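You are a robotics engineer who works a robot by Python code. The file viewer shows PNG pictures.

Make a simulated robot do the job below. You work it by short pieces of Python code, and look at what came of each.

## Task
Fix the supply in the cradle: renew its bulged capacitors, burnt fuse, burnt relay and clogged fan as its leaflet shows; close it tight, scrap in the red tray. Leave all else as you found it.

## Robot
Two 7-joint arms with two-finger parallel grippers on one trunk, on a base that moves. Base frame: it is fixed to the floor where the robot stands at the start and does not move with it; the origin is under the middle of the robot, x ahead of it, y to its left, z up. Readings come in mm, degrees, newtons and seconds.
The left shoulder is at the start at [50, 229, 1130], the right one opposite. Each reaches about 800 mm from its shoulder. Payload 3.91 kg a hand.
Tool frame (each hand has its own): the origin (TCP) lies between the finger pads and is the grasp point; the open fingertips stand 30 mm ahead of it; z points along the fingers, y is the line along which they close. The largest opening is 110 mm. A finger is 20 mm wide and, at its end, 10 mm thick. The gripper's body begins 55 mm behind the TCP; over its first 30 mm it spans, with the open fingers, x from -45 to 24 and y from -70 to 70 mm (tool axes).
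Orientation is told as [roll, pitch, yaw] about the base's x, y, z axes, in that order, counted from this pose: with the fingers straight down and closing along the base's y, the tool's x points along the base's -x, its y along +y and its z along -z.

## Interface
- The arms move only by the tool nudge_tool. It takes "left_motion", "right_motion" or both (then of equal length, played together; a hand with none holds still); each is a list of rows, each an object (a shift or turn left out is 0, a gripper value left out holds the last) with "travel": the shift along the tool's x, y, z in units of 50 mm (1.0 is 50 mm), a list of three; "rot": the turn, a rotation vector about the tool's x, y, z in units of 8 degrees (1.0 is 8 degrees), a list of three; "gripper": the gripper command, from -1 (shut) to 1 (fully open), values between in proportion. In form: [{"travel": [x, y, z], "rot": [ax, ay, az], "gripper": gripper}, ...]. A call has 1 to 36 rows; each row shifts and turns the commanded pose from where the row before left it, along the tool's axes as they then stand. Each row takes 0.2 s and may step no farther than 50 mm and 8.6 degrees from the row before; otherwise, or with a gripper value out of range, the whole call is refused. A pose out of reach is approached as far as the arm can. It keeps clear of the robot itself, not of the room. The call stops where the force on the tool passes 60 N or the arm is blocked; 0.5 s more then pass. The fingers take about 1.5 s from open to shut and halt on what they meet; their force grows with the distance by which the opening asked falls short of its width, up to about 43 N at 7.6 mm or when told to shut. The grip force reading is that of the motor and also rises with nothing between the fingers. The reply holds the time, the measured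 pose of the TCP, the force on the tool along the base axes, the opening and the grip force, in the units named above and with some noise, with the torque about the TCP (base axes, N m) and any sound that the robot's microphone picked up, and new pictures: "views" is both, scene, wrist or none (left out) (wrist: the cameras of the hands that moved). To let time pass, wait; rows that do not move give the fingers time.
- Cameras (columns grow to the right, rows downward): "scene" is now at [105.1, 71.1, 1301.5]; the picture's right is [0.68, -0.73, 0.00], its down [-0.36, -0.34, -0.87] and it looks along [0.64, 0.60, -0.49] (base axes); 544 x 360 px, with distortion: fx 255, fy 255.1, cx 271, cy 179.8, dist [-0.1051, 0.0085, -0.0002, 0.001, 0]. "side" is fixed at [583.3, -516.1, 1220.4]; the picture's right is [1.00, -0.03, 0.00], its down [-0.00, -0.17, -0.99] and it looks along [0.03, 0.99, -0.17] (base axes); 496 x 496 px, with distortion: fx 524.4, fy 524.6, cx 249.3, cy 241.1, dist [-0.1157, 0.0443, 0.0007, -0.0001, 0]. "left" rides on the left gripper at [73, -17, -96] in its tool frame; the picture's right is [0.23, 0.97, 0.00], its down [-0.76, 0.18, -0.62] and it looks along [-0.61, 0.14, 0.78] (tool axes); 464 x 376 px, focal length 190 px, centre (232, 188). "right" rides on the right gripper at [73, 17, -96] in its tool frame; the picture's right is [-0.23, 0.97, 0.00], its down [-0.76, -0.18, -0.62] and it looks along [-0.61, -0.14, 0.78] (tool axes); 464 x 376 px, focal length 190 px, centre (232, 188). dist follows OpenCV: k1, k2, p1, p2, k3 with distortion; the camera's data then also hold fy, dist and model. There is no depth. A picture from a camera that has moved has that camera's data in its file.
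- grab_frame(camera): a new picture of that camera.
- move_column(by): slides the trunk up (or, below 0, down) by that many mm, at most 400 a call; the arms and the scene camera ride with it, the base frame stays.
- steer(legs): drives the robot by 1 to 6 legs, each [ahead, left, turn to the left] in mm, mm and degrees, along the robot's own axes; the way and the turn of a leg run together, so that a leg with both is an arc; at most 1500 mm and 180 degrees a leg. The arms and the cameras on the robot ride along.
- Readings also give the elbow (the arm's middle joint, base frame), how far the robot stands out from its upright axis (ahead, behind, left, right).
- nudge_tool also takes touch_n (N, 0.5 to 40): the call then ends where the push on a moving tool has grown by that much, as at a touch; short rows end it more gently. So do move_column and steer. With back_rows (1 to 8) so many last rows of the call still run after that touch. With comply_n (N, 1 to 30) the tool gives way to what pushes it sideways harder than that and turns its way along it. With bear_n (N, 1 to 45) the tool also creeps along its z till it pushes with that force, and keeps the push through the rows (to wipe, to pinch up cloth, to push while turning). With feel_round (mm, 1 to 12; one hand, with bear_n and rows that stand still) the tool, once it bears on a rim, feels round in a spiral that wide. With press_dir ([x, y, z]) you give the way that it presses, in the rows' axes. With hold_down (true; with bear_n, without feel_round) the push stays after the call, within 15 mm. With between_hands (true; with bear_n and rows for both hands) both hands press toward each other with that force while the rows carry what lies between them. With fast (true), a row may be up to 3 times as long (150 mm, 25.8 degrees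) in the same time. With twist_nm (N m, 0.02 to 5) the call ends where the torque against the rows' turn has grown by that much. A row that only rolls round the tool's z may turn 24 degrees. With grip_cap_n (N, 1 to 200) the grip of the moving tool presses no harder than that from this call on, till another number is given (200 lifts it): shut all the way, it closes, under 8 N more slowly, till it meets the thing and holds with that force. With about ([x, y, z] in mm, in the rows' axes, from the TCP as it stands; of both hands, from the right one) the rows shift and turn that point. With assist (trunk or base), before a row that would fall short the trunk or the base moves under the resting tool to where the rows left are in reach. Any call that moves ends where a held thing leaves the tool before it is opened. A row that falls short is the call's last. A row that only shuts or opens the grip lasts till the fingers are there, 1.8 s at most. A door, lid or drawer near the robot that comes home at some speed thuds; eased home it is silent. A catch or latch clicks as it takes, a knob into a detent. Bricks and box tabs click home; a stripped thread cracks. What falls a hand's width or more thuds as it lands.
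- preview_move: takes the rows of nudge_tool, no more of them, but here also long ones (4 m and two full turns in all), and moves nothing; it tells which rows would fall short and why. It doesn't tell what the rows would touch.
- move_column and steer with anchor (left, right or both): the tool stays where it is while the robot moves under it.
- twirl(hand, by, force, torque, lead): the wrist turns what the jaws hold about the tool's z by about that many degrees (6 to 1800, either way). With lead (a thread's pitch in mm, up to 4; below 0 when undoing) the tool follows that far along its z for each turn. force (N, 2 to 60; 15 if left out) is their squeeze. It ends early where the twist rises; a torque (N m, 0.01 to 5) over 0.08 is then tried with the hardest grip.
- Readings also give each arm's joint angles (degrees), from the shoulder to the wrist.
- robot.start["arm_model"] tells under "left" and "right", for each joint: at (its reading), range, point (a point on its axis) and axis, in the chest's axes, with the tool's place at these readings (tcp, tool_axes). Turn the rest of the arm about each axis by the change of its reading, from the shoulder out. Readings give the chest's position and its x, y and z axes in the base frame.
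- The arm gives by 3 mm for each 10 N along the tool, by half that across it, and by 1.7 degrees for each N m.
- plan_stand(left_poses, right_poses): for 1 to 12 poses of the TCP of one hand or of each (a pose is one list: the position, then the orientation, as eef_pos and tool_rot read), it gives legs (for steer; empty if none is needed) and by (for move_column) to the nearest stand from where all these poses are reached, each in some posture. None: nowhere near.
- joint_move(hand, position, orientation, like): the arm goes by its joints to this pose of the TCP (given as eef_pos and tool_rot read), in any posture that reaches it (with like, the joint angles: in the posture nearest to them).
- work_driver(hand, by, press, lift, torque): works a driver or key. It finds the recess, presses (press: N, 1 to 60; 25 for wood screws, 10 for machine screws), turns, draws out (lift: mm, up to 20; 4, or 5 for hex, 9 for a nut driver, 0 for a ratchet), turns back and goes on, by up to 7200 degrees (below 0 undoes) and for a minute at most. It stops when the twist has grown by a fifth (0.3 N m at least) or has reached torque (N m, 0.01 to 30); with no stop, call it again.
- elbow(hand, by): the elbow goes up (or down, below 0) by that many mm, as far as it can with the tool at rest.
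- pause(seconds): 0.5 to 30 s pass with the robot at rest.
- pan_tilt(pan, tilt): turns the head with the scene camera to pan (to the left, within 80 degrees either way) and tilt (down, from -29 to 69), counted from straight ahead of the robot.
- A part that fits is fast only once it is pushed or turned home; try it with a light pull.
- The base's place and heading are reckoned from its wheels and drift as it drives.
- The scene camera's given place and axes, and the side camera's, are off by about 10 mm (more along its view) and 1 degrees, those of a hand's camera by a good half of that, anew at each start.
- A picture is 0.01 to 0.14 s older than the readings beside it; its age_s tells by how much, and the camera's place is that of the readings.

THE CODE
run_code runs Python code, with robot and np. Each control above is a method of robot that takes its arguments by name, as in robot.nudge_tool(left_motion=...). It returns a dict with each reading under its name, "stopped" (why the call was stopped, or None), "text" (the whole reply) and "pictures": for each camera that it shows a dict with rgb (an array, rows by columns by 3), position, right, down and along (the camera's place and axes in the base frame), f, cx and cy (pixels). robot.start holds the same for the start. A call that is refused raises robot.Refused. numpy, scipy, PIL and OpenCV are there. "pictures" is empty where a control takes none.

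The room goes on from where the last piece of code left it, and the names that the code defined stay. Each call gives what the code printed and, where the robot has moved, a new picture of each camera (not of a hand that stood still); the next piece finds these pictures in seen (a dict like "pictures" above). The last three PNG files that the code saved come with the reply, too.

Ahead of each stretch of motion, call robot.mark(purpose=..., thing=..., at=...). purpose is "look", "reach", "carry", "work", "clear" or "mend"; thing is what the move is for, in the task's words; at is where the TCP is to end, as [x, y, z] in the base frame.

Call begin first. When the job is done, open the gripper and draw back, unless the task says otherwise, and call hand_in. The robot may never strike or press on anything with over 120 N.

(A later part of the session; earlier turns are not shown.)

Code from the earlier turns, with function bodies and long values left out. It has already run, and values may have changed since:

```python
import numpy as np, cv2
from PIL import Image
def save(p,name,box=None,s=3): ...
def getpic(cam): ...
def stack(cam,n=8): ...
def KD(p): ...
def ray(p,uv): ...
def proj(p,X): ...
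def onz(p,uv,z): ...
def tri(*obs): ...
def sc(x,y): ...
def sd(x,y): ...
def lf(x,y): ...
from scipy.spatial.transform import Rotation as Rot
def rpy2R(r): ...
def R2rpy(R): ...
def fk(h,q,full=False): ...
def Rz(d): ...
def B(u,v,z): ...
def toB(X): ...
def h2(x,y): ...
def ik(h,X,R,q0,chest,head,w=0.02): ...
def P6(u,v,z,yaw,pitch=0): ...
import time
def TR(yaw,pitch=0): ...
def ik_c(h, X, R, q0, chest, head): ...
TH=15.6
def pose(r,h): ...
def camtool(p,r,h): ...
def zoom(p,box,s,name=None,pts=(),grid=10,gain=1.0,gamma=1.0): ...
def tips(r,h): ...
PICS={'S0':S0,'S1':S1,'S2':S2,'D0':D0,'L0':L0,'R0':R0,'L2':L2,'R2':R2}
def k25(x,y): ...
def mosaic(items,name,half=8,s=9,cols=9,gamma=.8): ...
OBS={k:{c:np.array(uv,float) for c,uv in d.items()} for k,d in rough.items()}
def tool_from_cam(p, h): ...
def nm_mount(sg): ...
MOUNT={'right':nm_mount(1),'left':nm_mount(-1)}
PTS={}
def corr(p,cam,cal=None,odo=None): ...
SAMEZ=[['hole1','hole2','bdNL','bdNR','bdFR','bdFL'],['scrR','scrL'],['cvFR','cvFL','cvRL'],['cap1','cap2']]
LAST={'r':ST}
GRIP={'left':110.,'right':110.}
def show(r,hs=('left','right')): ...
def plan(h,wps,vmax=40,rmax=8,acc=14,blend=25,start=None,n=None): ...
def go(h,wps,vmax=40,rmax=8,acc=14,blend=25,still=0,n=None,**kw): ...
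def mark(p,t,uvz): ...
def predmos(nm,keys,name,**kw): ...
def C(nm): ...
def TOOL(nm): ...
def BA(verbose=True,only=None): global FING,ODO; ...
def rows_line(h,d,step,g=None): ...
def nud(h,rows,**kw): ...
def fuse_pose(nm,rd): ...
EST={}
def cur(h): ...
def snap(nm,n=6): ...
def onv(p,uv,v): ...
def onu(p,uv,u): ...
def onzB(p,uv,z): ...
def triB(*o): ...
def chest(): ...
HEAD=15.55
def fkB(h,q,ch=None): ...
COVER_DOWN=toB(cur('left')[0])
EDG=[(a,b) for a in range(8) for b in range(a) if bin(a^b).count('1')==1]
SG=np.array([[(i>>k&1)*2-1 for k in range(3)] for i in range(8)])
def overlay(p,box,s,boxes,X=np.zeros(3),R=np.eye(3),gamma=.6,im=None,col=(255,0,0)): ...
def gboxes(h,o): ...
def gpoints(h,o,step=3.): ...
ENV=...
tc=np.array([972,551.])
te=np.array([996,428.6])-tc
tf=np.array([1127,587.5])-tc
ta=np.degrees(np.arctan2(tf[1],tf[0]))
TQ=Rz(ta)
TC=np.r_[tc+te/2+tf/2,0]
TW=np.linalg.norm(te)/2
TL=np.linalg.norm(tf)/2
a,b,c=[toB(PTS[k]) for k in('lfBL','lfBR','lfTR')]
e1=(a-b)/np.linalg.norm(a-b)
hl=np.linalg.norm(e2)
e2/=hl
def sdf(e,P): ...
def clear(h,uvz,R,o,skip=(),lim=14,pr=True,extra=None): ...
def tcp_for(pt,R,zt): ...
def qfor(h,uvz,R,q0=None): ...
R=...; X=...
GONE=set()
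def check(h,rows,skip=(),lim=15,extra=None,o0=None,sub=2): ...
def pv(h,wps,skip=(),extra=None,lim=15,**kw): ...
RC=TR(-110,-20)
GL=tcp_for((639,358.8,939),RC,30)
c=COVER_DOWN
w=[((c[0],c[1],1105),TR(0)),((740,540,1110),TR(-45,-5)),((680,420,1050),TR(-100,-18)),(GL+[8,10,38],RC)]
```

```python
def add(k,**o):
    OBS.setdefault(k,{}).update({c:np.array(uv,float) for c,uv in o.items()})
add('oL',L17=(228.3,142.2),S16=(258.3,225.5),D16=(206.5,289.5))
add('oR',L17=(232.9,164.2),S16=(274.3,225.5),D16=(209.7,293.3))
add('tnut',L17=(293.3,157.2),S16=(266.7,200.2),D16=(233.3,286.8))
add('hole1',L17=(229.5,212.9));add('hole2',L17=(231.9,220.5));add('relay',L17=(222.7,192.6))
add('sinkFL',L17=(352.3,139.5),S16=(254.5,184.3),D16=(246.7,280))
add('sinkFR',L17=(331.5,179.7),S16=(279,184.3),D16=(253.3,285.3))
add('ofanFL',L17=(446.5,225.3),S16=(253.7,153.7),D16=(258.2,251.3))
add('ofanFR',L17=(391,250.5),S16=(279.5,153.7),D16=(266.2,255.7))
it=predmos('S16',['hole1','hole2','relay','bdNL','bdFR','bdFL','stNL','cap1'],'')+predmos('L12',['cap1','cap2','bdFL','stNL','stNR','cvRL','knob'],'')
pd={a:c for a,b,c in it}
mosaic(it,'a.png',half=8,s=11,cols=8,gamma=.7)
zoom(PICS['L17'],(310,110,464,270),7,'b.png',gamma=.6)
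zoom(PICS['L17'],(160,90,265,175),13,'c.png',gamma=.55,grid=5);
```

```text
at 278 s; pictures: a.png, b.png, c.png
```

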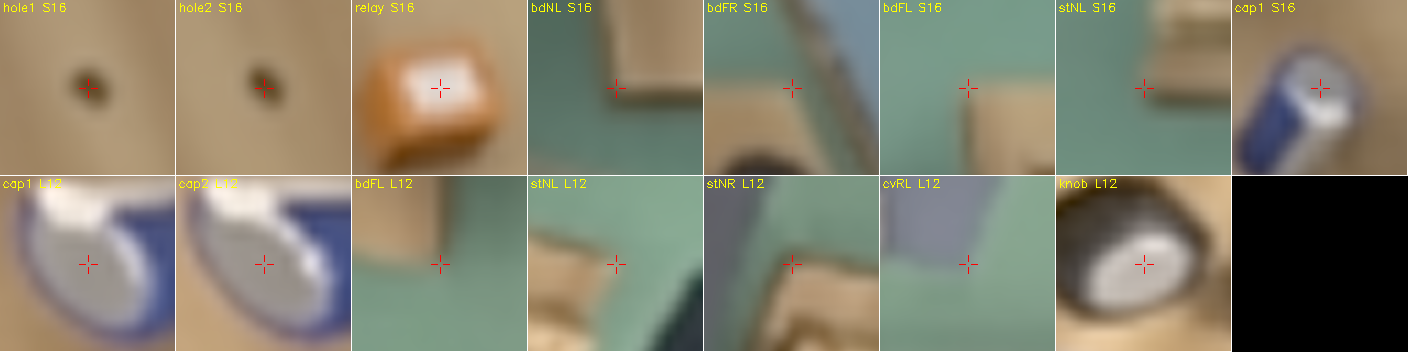

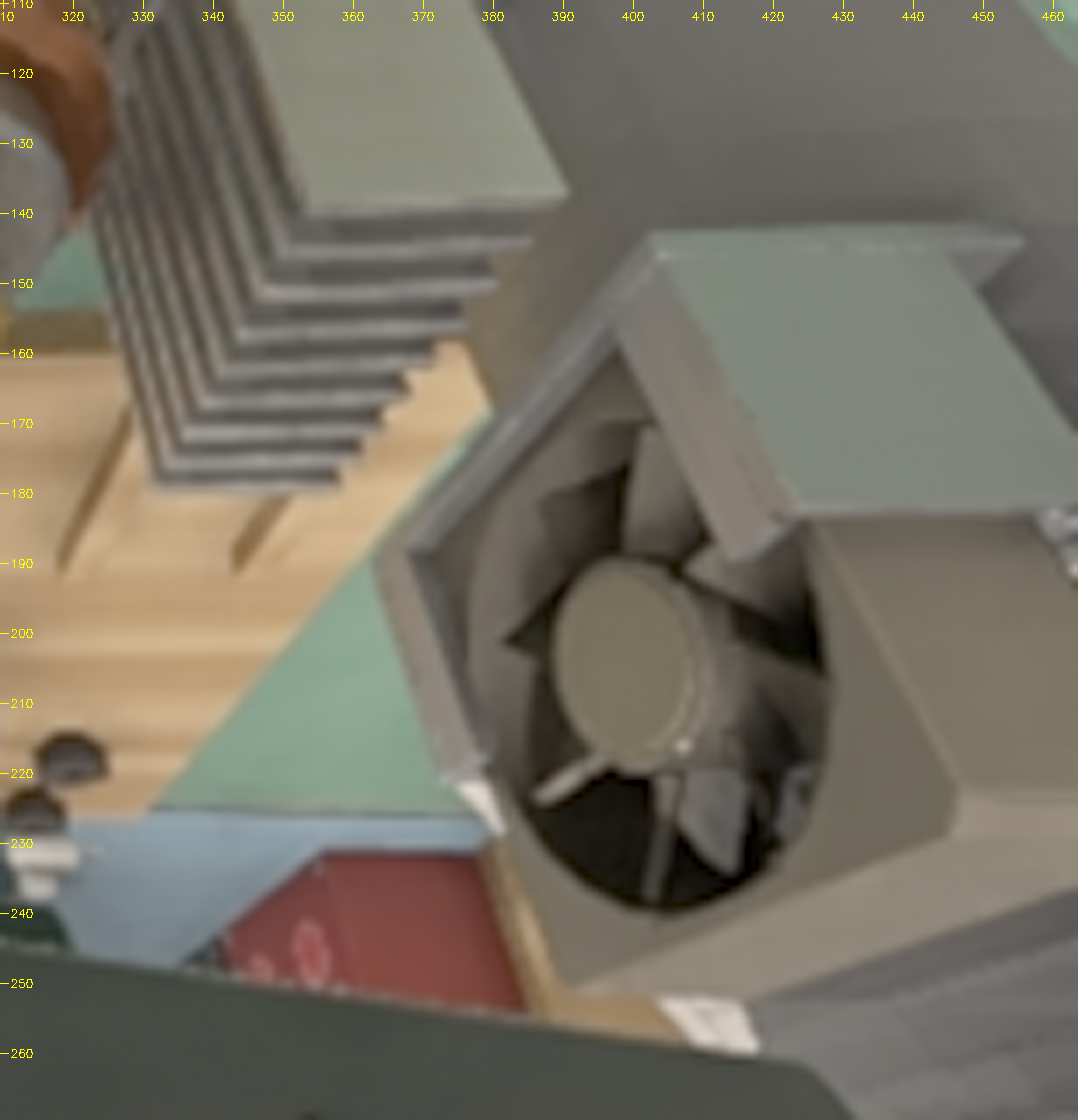

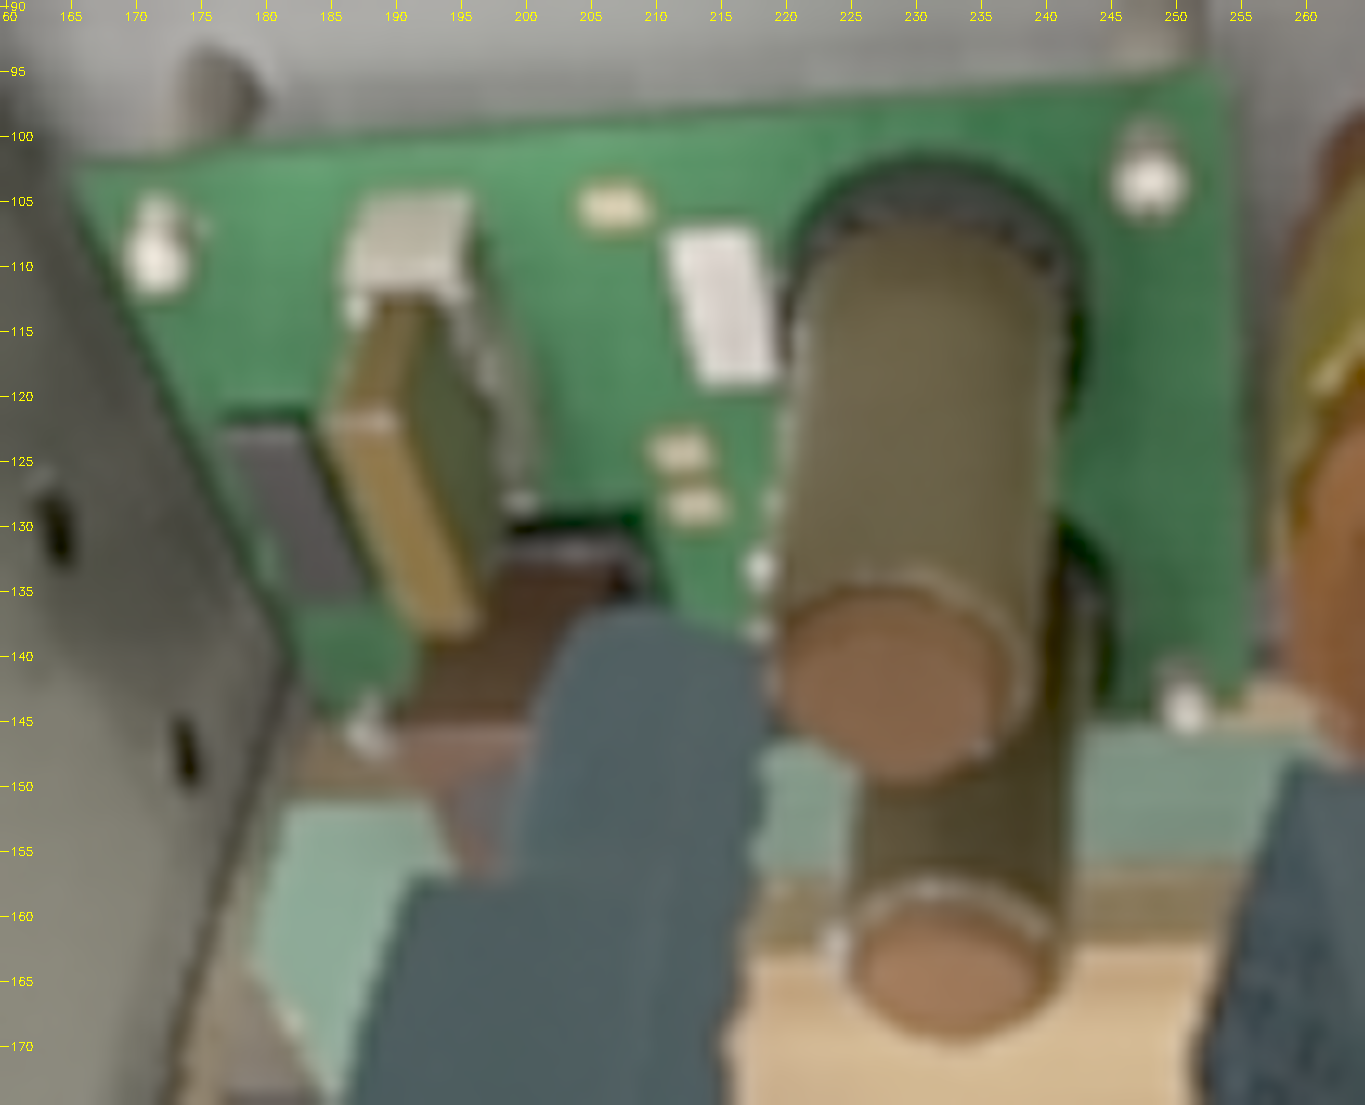

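```python
for k,d in[('hole1 S16',(.1,0)),('hole2 S16',(.1,-.1)),('relay S16',(.2,-.3)),('bdNL S16',(-.4,0)),('bdFR S16',(.3,-.3)),('bdFL S16',(0,-.5)),('stNL S16',(0,.2)),('cap1 S16',(-.3,-.3)),
 ('cap1 L12',(0,.3)),('cap2 L12',(-.3,0)),('bdFL L12',(0,0)),('stNL L12',(0,-.5)),('stNR L12',(-.2,-.4)),('cvRL L12',(0,.2)),('knob L12',(-.3,.6))]:
    a,b=k.split();OBS[a][b]=pd[k]+d
add('sinkFL',L17=(353,139.3));add('ofanFL',L17=(446.3,227));add('ofanFR',L17=(390.5,250.7))
add('fanA',R3=(72,114.8),R4=(57.6,124.8),R8=(377.2,168.1));add('fanB',R3=(79.1,123.9),R4=(65.9,134.6),R8=(383.4,161.4))
add('fanC',R8=(355.8,162));add('fanD',R3=(105.2,116.7),R4=(94.4,127.1))
add('ofuse',L17=(190.2,129.8),D16=(189.5,300.3))
SAMEZ+=[['oL','oR']]
t=time.time();BA(only=['oL','oR','tnut','sinkFL','sinkFR','ofanFL','ofanFR','fanA','fanB','fanC','fanD','ofuse','cap1','cap2','relay','scrL','scrR','hole1']);print(time.time()-t)
p=C('L17');X,R=TOOL('L17');print(toB(X),R2rpy(Rz(-TH)@R))
for nm,uv,z in[('fuse top corners',(184.6,122.2),937),('',(190,122),937),('',(191,138.3),937),('',(196.3,138),937),('relay top',(189.3,145.7),939),('pcb FL',(165,101.7),916),('pcb RL',(253.5,95.5),916),('pcb RR',(255.3,143),916),('mark',(214.7,113.2),916),('holder',(186,110.5),921),('',(195.6,110.3),921),('',(201,128.5),921),('relay socket',(208.7,131),920)]:
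    print(nm,onzB(p,uv,z).round(1))
```

```text
scene [ 2.01 -1.97 -8.12  0.62  0.7  -0.51] +- [0.81 1.17 1.01 0.12 0.1  0.08]
side [-11.24  -2.67  -7.03   0.28   0.43   0.43] +- [2.47 2.67 2.38 0.14 0.14 0.12]
left [-3.46  1.95 11.59 -0.54  0.22  0.18] +- [0.33 0.65 0.81 0.12 0.11 0.09]
right [-0.9  -3.59  2.78 -0.32  0.3   0.11] +- [0.23 0.62 0.82 0.08 0.08 0.07]
odo [-4.08 -7.12 -0.13] finger [ 1.04 -0.15 -0.16] [0.15 0.91 0.12]
hole1 [589.1  38.3 872.8] [0.6 0.7 1.1]
relay [597.1 175.  895.1] [0.5 0.6 1.1]
cap1 [693.7  88.5 899.8] [0.5 0.6 1.1]
cap2 [694.2  43.5 899.8] [0.5 0.7 1.1]
scrR [ 776.   319.8 1064.3] [0.5 0.4 1.1]
scrL [ 775.7  368.  1064.3] [0.4 0.4 1. ]
fanA [741.5  73.7 909.4] [0.4 0.4 1.1]
fanB [756.2  73.7 908.9] [0.4 0.4 1.1]
fanC [740.8 122.6 911.3] [0.4 0.6 1.2]
fanD [756.1 122.8 910.5] [0.4 0.5 1.1]
oL [639.2 358.5 954.7] [0.5 0.7 1.1]
oR [639.3 329.6 954.5] [0.6 0.8 1.1]
tnut [691.7 343.8 960.1] [0.6 0.8 1.1]
sinkFL [726.5 367.7 966.3] [0.7 0.7 1.2]
sinkFR [727.  319.3 966.3] [0.7 0.8 1.1]
ofanFL [ 753.1  368.2 1026.9] [0.9 0.7 1. ]
ofanFR [ 754.3  319.5 1026.3] [0.8 0.8 1. ]
ofuse [603.1 357.3 936.2] [0.6 1.1 1.3]
D0 rms 0.24 {}; D16 rms 0.27 {}; D3 rms 0.92 {'tip17': [1.9, 0.7], 'tip18': [-1.1, -0.1]}; L0 rms 0.39 {'knob': [-0.0, 1.2]}; L12 rms 0.22 {}; L17 rms 0.17 {}; L2 rms 0.31 {}; R0 rms 0.25 {}; R2 rms 0.25 {}; R3 rms 0.31 {'tip11': [-0.0, -1.0]}; R4 rms 0.15 {}; R6 rms 0.19 {}; R7 rms 0.18 {}; R8 rms 0.22 {}; S0 rms 0.28 {}; S1 rms 0.68 {'scrL': [-1.7, 0.8], 'bdNR': [-0.2, -1.3], 'bdFL': [0.1, 1.5]}; S16 rms 0.20 {}; S2 rms 0.40 {'lfBR': [0.1, 1.2]}; S3 rms 0.11 {}; S8 rms 0.08 {}; 18.33039951324463
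[ 651.36  376.83 1005.23] [   0.14  -20.05 -110.  ]
fuse top corners [601.2 366.4 937. ]
 [606.  366.3 937. ]
 [601. 348. 937.]
 [606.1 348.  937. ]
relay top [597.2 340.5 939. ]
pcb FL [580.7 373.  916. ]
pcb RL [659.6 372.4 916. ]
pcb RR [659.7 317.4 916. ]
mark [623.2 357.8 916. ]
holder [599.1 366.2 921. ]
 [608.  365.8 921. ]
 [607.3 345.2 921. ]
relay socket [613.9 340.7 920. ]
at 278 s; pictures: none, as the robot has not moved
```

```python
EST['left']=(LAST['r'],TOOL('L17'))
ENV['capL']=('c',639.2,358.5,9,916,956);ENV['capR']=('c',639.2,329.6,9,916,956);ENV['relay']=('b',597,613,319.5,341,916,939);ENV['fuse']=('b',600.8,606.3,347.8,366.6,916,937);ENV['trafo']=('c',691.7,343.8,30.3,900,939)
GL=tcp_for((639.2,358.5,939.5),RC,30)
w=[(GL+[0,0,22],RC,24),(GL,RC,24)]
if pv('left',w,vmax=12,acc=6,blend=8):
    go('left',w,vmax=12,acc=6,blend=8,touch_n=5)
    p=snap('L18',8);d=snap('D18')
    X,R=TOOL('L18')
    a=zoom(p,(170,100,300,200),6,pts=proj(p,[PTS['oL'],PTS['oR'],PTS['ofuse']]),gamma=.55)
    b=zoom(d,(160,225,240,325),6,gamma=.6)
    Image.fromarray(np.hstack([a,b])).save('a.png')
    print('cap top in tool',R.T@(PTS['oL']-X))
```

```text
5 rows: every row is in reach
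clearance {'trafo': (1.8, 'tip', 4), 'capL': (3.3, 'tip', 2), 'capR': (8.9, 'tip', 3), 'washer': (10.4, 'tip', 3), 'fuse': (10.5, 'tip', 4), 'rodL': (10.7, 'body', 3), 'tnut': (14.9, 'finger', 4)}
t=280.3
 left: uvz [641.8 368.2 966.3] rpy [   0.1  -20.2 -110. ] F [-0.5 -0.1 -0.1] T [ 0.01 -0.04 -0.03] open 24.4 grip 0.0 q [82, 33, -96, 114, 89, -66, -30]  chest z 1224.6 
   ["left joints allow a turn about the tool's z of: [140.0, -200.0]"]
L18 fused [641.3 367.7 965.8] [   0.1  -20.2 -110.1]
cap top in tool [-4.95  1.16 13.69]
at 280 s; pictures: scene, left, side, a.png
```

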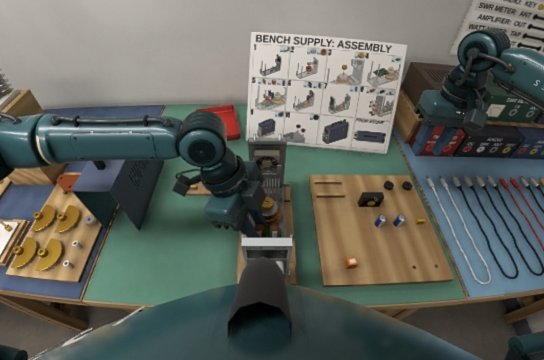

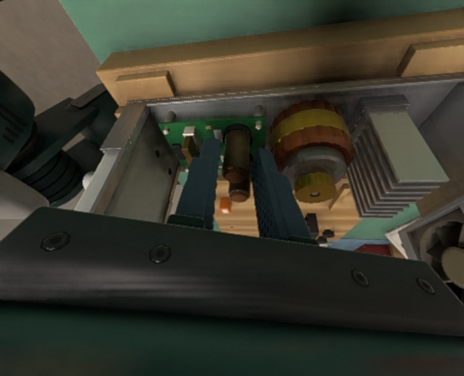

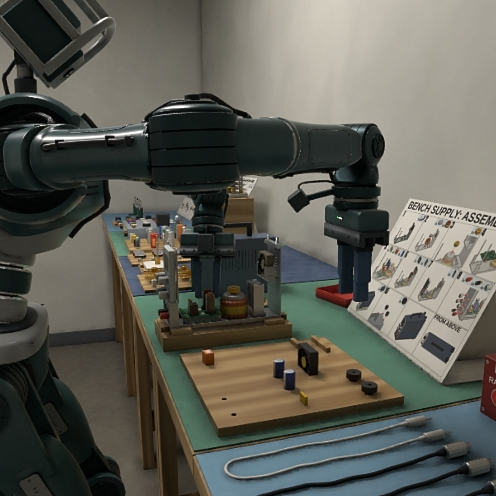

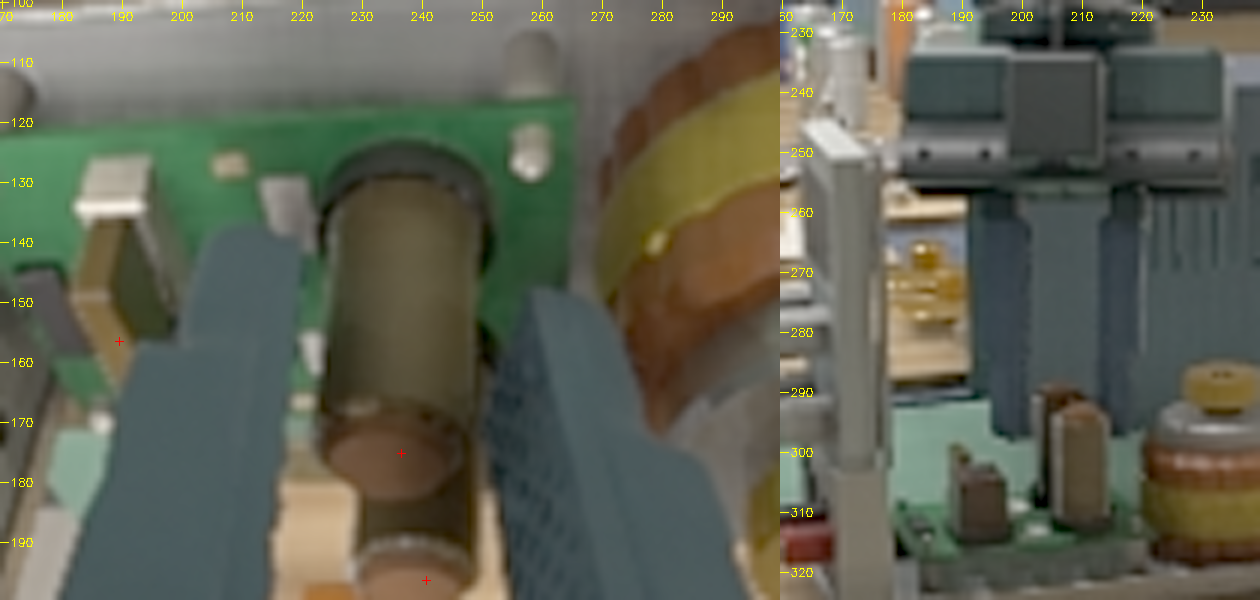

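```python
r=nud('left',[{'gripper':-1},{},{}])
p=snap('L19',6);X,R=TOOL('L19');print('cap top in tool',R.T@(PTS['oL']-X))
mark('work','left bulged capacitor',toB(X)+[0,0,30])
r=nud('left',rows_line('left',(0,0,14),2)+rows_line('left',(0,0,16),4)+[{},{}],touch_n=35)
p=snap('L20',8);d=snap('D20')
a=zoom(p,(170,85,300,200),6,gamma=.55)
b=zoom(d,(160,210,240,325),6,gamma=.6)
Image.fromarray(np.hstack([a,b])).save('a.png')
```

```text
t=281.5
 left: uvz [642.4 368.4 967.7] rpy [   0.2  -20.2 -110. ] F [ 0.7 -0.2 -0.5] T [0.   0.   0.04] open 16.1 grip 43.4 q [82, 32, -96, 114, 89, -66, -30]  chest z 1224.6 
   ["left joints allow a turn about the tool's z of: [140.0, -200.0]"]
L19 fused [642.2 368.2 967.6] [   0.2  -20.1 -110.1]
cap top in tool [-5.08  0.54 15.62]
t=284.3
 left: uvz [644.1 368.1 998.4] rpy [   0.1  -20.1 -110. ] F [0.2 0.1 0.1] T [0.01 0.01 0.01] open 16.1 grip 42.9 q [84, 33, -93, 115, 93, -69, -30]  chest z 1224.6 
   ["left joints allow a turn about the tool's z of: [140.0, -200.0]", 'heard: pop']
L20 fused [643.6 368.  998.4] [   0.2  -20.1 -110.1]
at 284 s; pictures: scene, left, side, a.png
```

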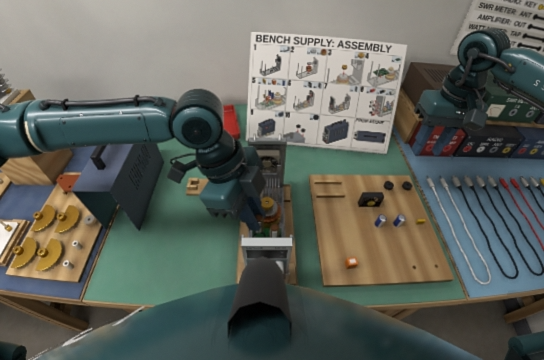

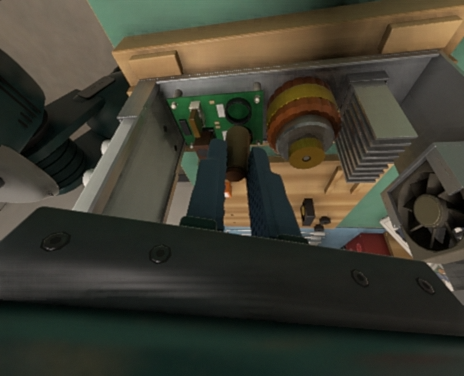

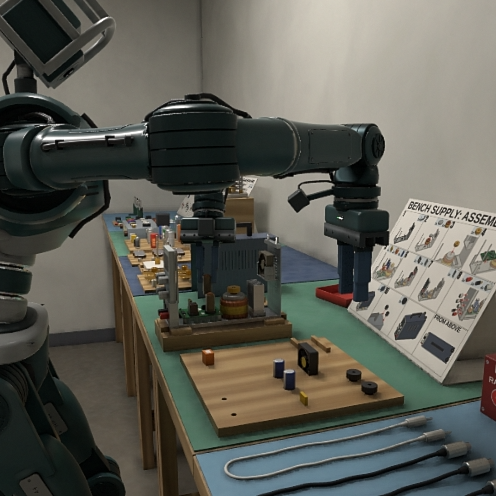

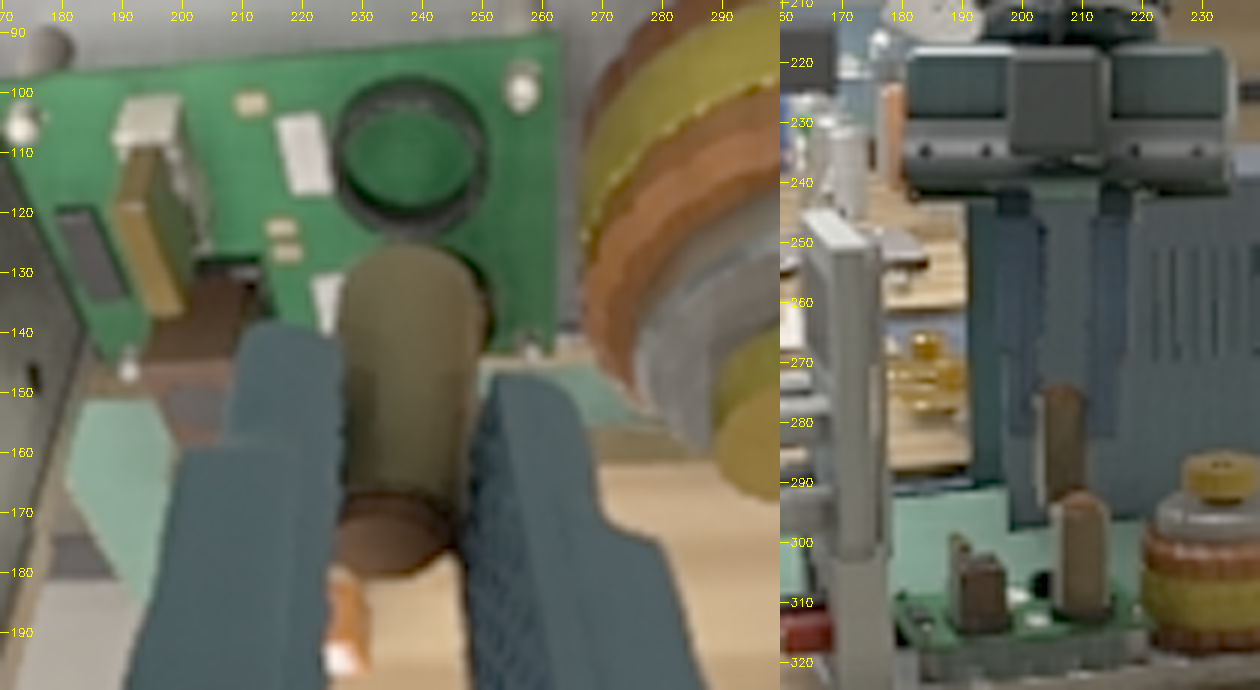

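```python
GONE.add('capL');GRIP['left']=0
def cyl_pts(top,ax,r,L):
    ax=np.array(ax,float);ax/=np.linalg.norm(ax);a=np.cross(ax,[0,1,0]);a/=np.linalg.norm(a);b=np.cross(ax,a)
    return np.array([top+ax*t+r*(a*np.cos(w)+b*np.sin(w)) for t in np.linspace(0,L,7) for w in np.linspace(0,6.28,16,endpoint=False)])
def box_pts(c,hs,Q=np.eye(3)):
    G=np.stack(np.meshgrid(*[np.linspace(-a,a,5) for a in hs],indexing='ij'),-1).reshape(-1,3);return np.array(c)+G@Q.T
def tray_pose(x,y,R,held,o,gap=0):
    """TCP that puts the fingertips over tray spot (x,y), lowest point gap over the floor"""
    Rb=Rz(-TH)@R;P=np.vstack([held,gpoints('left',o)[0]])@Rb.T
    T=TC+TQ@[x,y,0]-Rb[:,2]*30;T[2]=862+gap-P[:,2].min();return T
HELD=cyl_pts(np.array([-5,.5,15.6]),(.342,0,.94),8,38.5)
RT=TR(-180,45);T1=tray_pose(-25,-30,RT,HELD,16);print(T1,qfor('left',T1,RT,[65,19,-62,51,43,-58,-140]))
c=toB(cur('left')[0])
w=[(c+[18,75,20],TR(-112,-16)),((800,480,1020),TR(-150,12)),(T1+[-35,5,65],TR(-178,42)),(T1+[0,0,14],RT)]
print(pv('left',w,extra=HELD,vmax=40,rmax=8.4,acc=12,blend=25))
```

```text
[1022.83  473.12  900.09] (array([  70.,    8.,  -88.,   37.,   44.,  -38., -129.]), np.float64(0.0), array([ 630.,  600., 1121.]))
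17 rows: every row is in reach
clearance {'trayR': (12.6, 'tip', 16), 'trayB': (14.0, 'held', 16)}
True
at 284 s; pictures: scene, side
```

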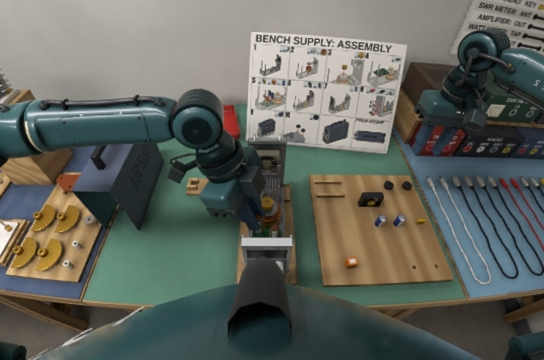

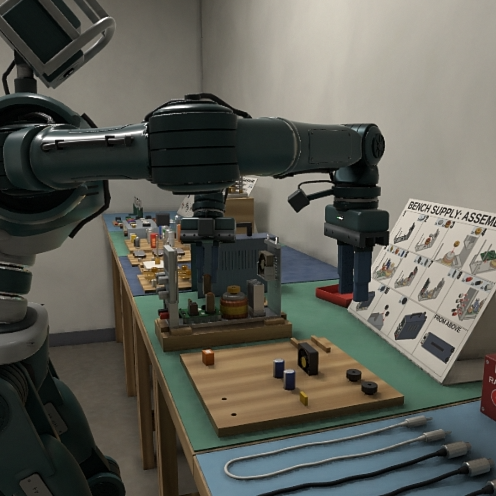

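```python
mark('carry','left bulged capacitor',T1)
go('left',w,vmax=40,rmax=8.4,acc=12,blend=25)
p=snap('L21',10);s=snap('S21');d=snap('D21')
save(p,'a.png',None,3)
print(toB(LAST['r']['left_elbow']))
```

```text
t=288.2
 left: uvz [1022.9  473.   913.2] rpy [ -0.5  44.9 179.7] F [-0.3  0.1 -0.6] T [0.03 0.03 0.01] open 16.2 grip 42.8 q [78, 10, -105, 42, 55, -37, -122]  chest z 1216.3 
   ["left joints allow a turn about the tool's z of: [50.0, -350.0]"]
L21 fused [1022.   473.   913.7] [ -0.6  45.  179.5]
[ 640.41  609.54 1148.7 ]
at 288 s; pictures: scene, left, side, a.png
```

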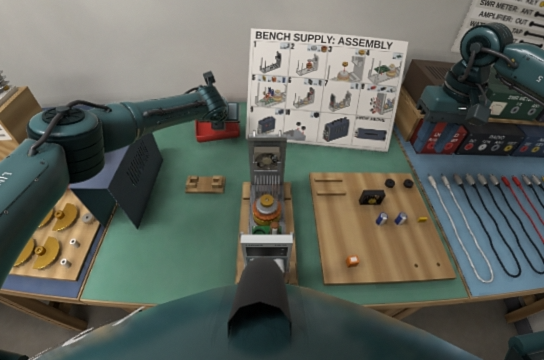

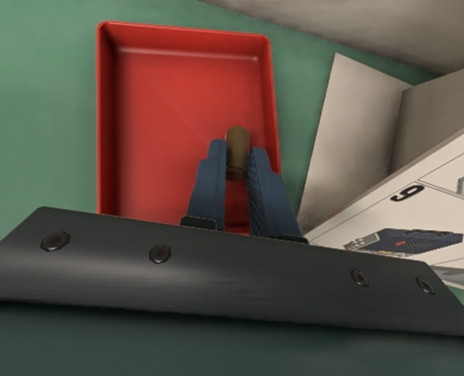

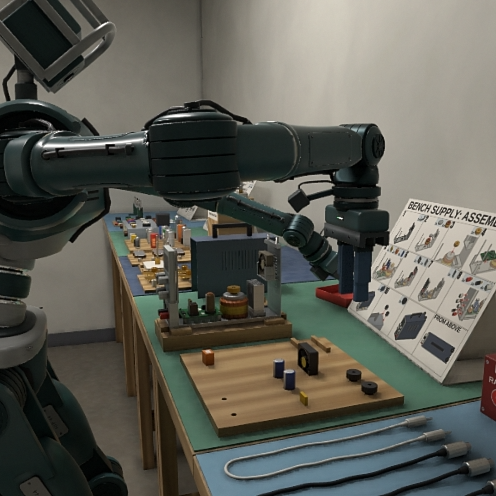

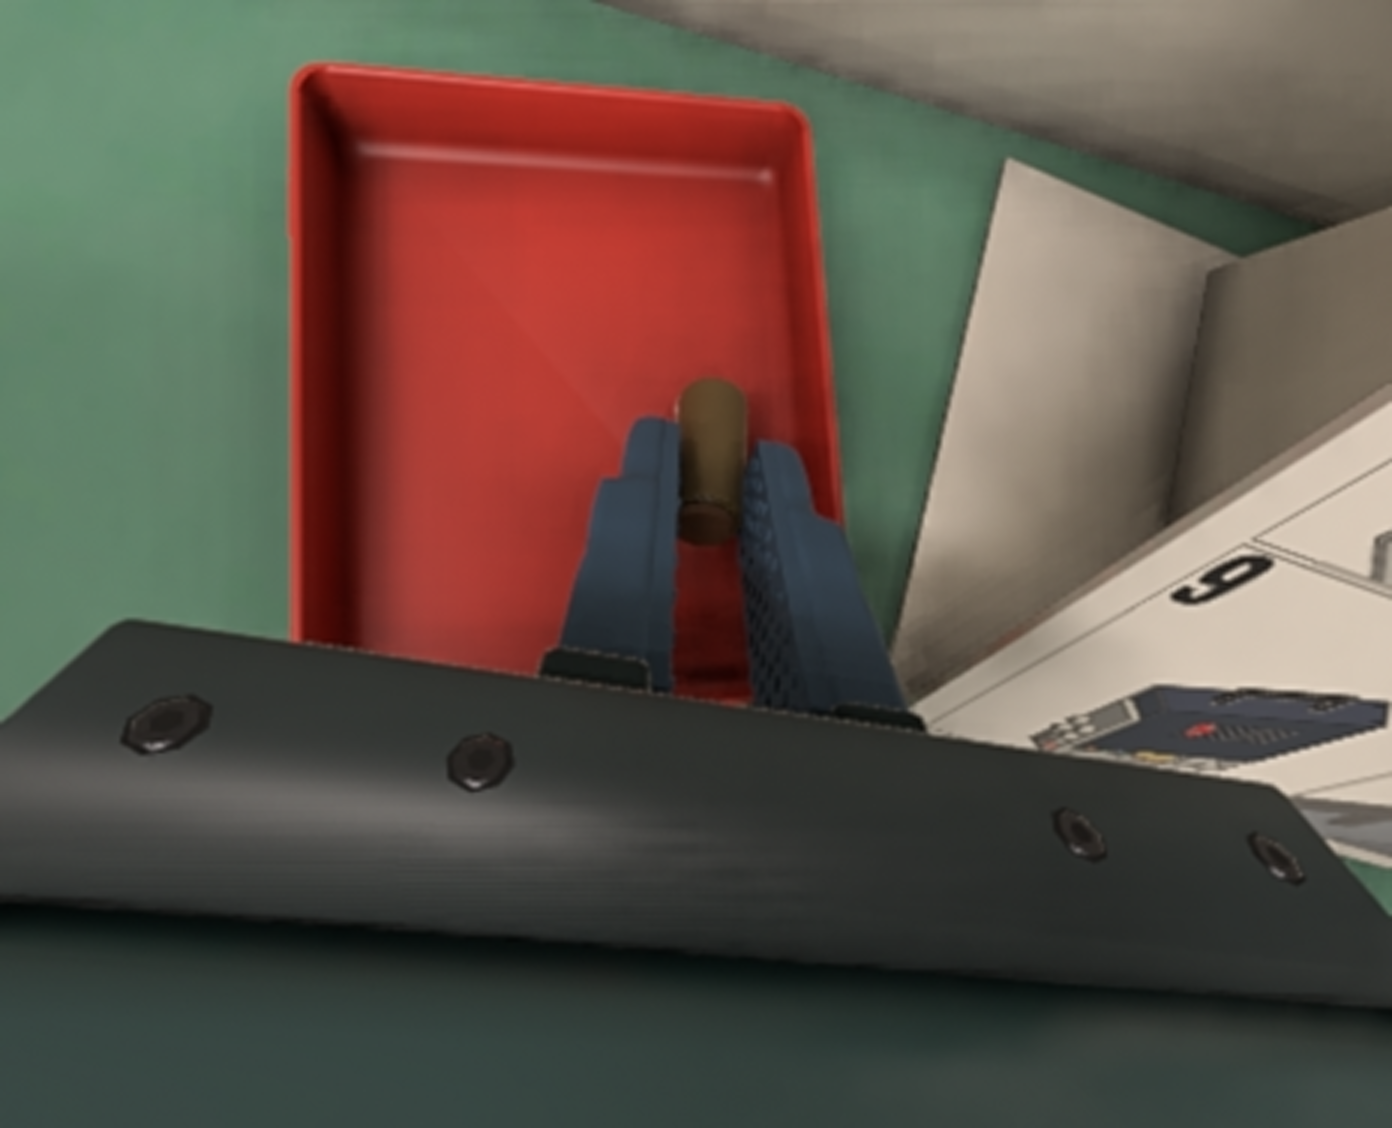

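```python
r=nud('left',rows_line('left',(0,0,-8),4)+rows_line('left',(0,0,-12),2),touch_n=2.5)
LO=toB(PTS['lfBR']);Lh=hl;Lw=np.linalg.norm(toB(PTS['lfBL'])-LO)
def rect(nm,x0,x1,y0,y1,s=4):
    # x from the leaflet's left edge, y from its top edge, mm
    xs,ys=np.meshgrid(np.arange(x0,x1,1/s),np.arange(y0,y1,1/s))
    P=LO+(Lw-xs)[...,None]*e1+(Lh-ys)[...,None]*e2
    uv=proj(C(nm),P.reshape(-1,3)@Rz(TH).T).reshape(xs.shape+(2,)).astype(np.float32)
    return np.clip(cv2.remap(PICS[nm]['rgbf'],uv[...,0],uv[...,1],cv2.INTER_CUBIC),0,255).astype(np.uint8)
print(Lw,Lh)
Image.fromarray(np.vstack([rect(n,0,330,115,215,4) for n in('R9','R10','R5')])).save('a.png')
Image.fromarray(np.vstack([rect(n,0,330,115,215,4) for n in('R3','R4','D0')])).save('b.png')
```

```text
t=289.6 STOPPED: stopped in row 5 (left hand): the force on the tool changed by as much as was asked; the commanded pose now lies on the row's line, as far along as the tool got
 left: uvz [1022.2  473.9  902.7] rpy [ -0.5  44.9 179.8] F [0.3 0.3 0.4] T [-0.02  0.02  0.05] open 16.2 grip 43.0 q [77, 9, -105, 40, 55, -36, -122]  chest z 1216.2 
   ["left joints allow a turn about the tool's z of: [50.0, -350.0]", "stopped in row 5 (left hand): the force on the tool changed by as much as was asked; the commanded pose now lies on the row's line, as far along as the tool got"]
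422.1513746615212 302.57684604038354
at 290 s; pictures: scene, left, side, a.png, b.png
```

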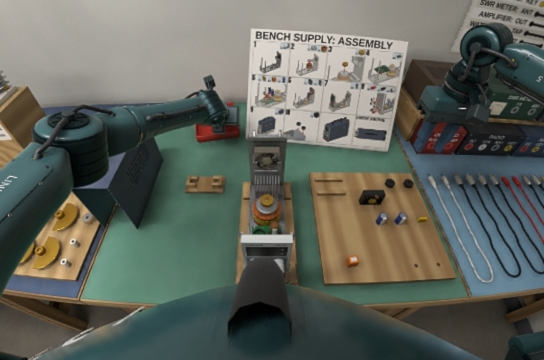

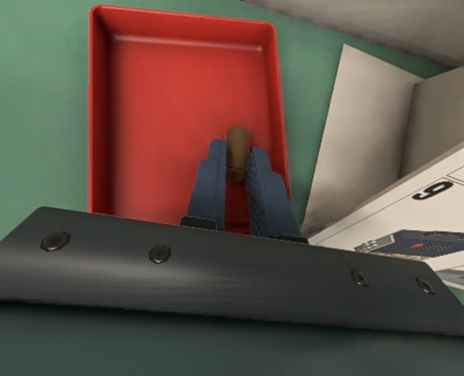

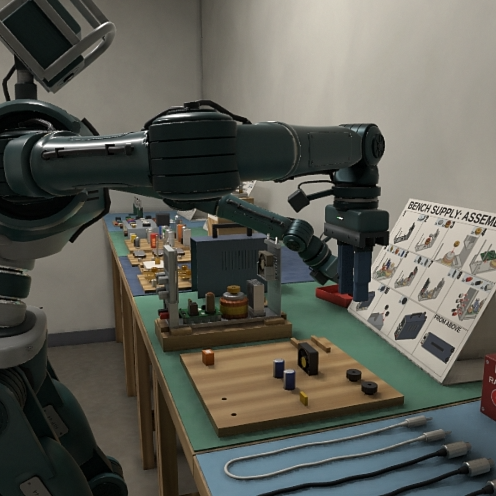

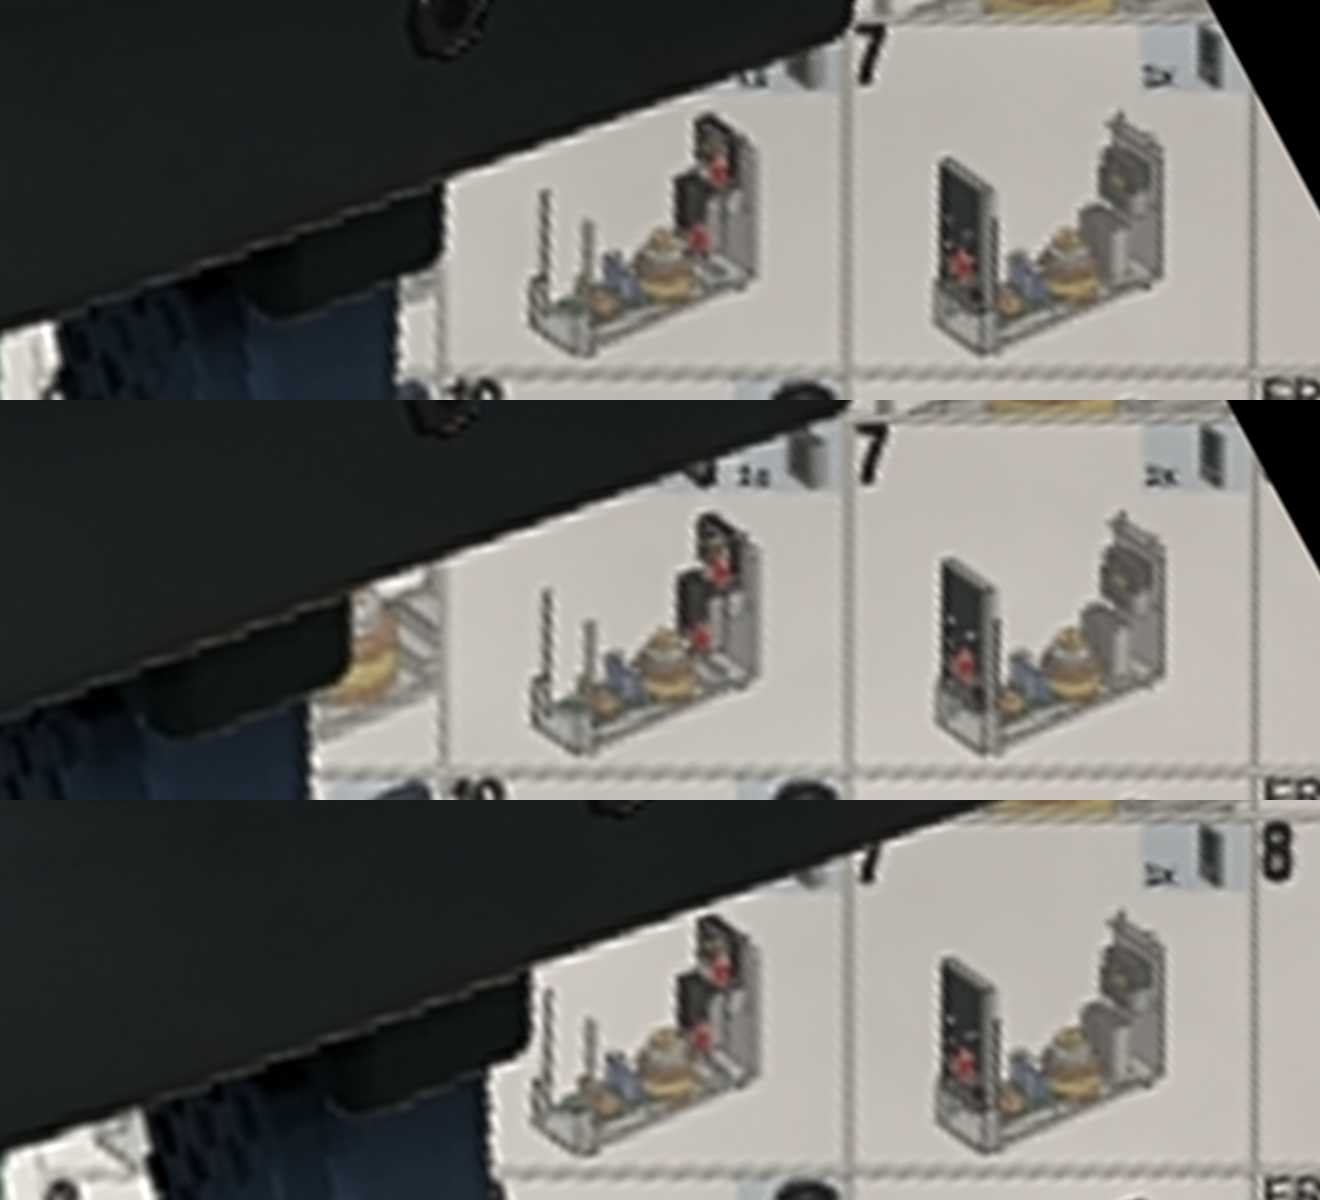

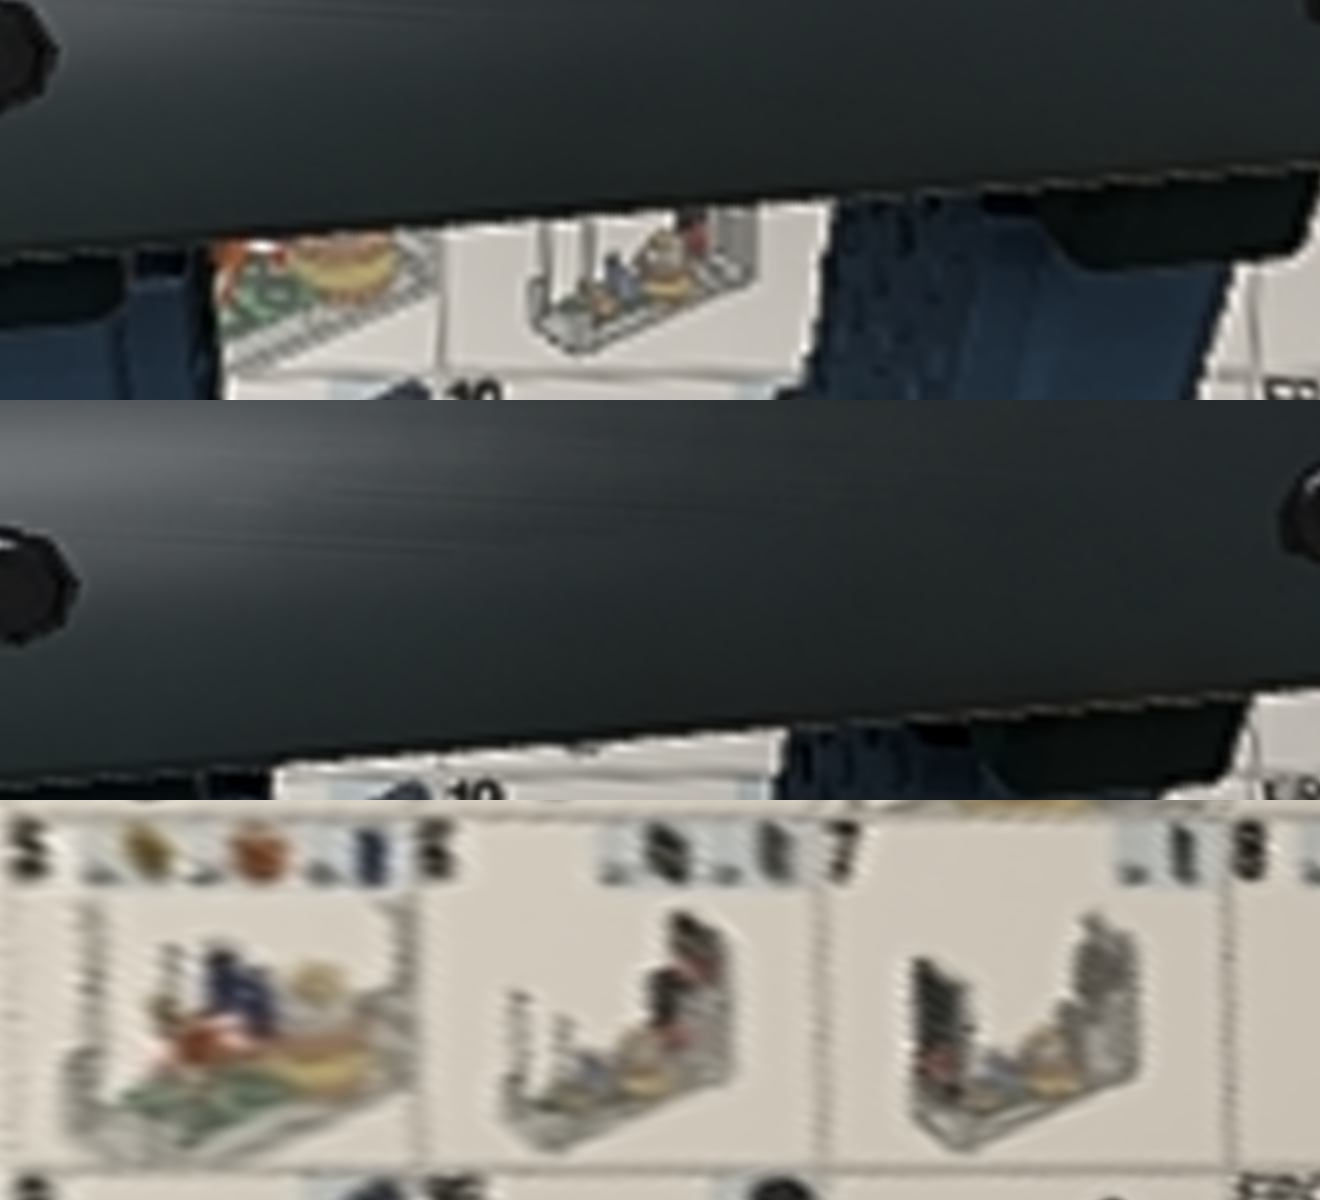

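```python
c=toB(cur('left')[0])
mark('clear','left bulged capacitor',c+[-78,4,80])
robot.nudge_tool(left_motion=[{'gripper':26/55-1}]);GRIP['left']=26
w=[(c+[-8,0,20],RT),(c+[-78,4,80],RT)]
if pv('left',w,vmax=36,acc=12,blend=12,skip=['trayB']):
    go('left',w,vmax=36,acc=12,blend=12)
    p=snap('L22',12)
    save(p,'a.png',None,2.5)
    Image.fromarray(rect('L22',0,220,110,215,6)).save('b.png')
```

```text
6 rows: every row is in reach
clearance {'trayR': (13.7, 'tip', 0)}
t=291.8
 left: uvz [943.7 478.8 981.6] rpy [   0.5   44.9 -179.8] F [-0.7 -0.7 -0.6] T [0.01 0.02 0.02] open 26.4 grip 0.0 q [88, 28, -105, 80, 45, -53, -105]  chest z 1216.3 
   ["left joints allow a turn about the tool's z of: [90.0, -350.0]"]
L22 fused [943.3 479.3 981.1] [   0.4   44.9 -179.9]
at 292 s; pictures: scene, left, side, a.png, b.png
```

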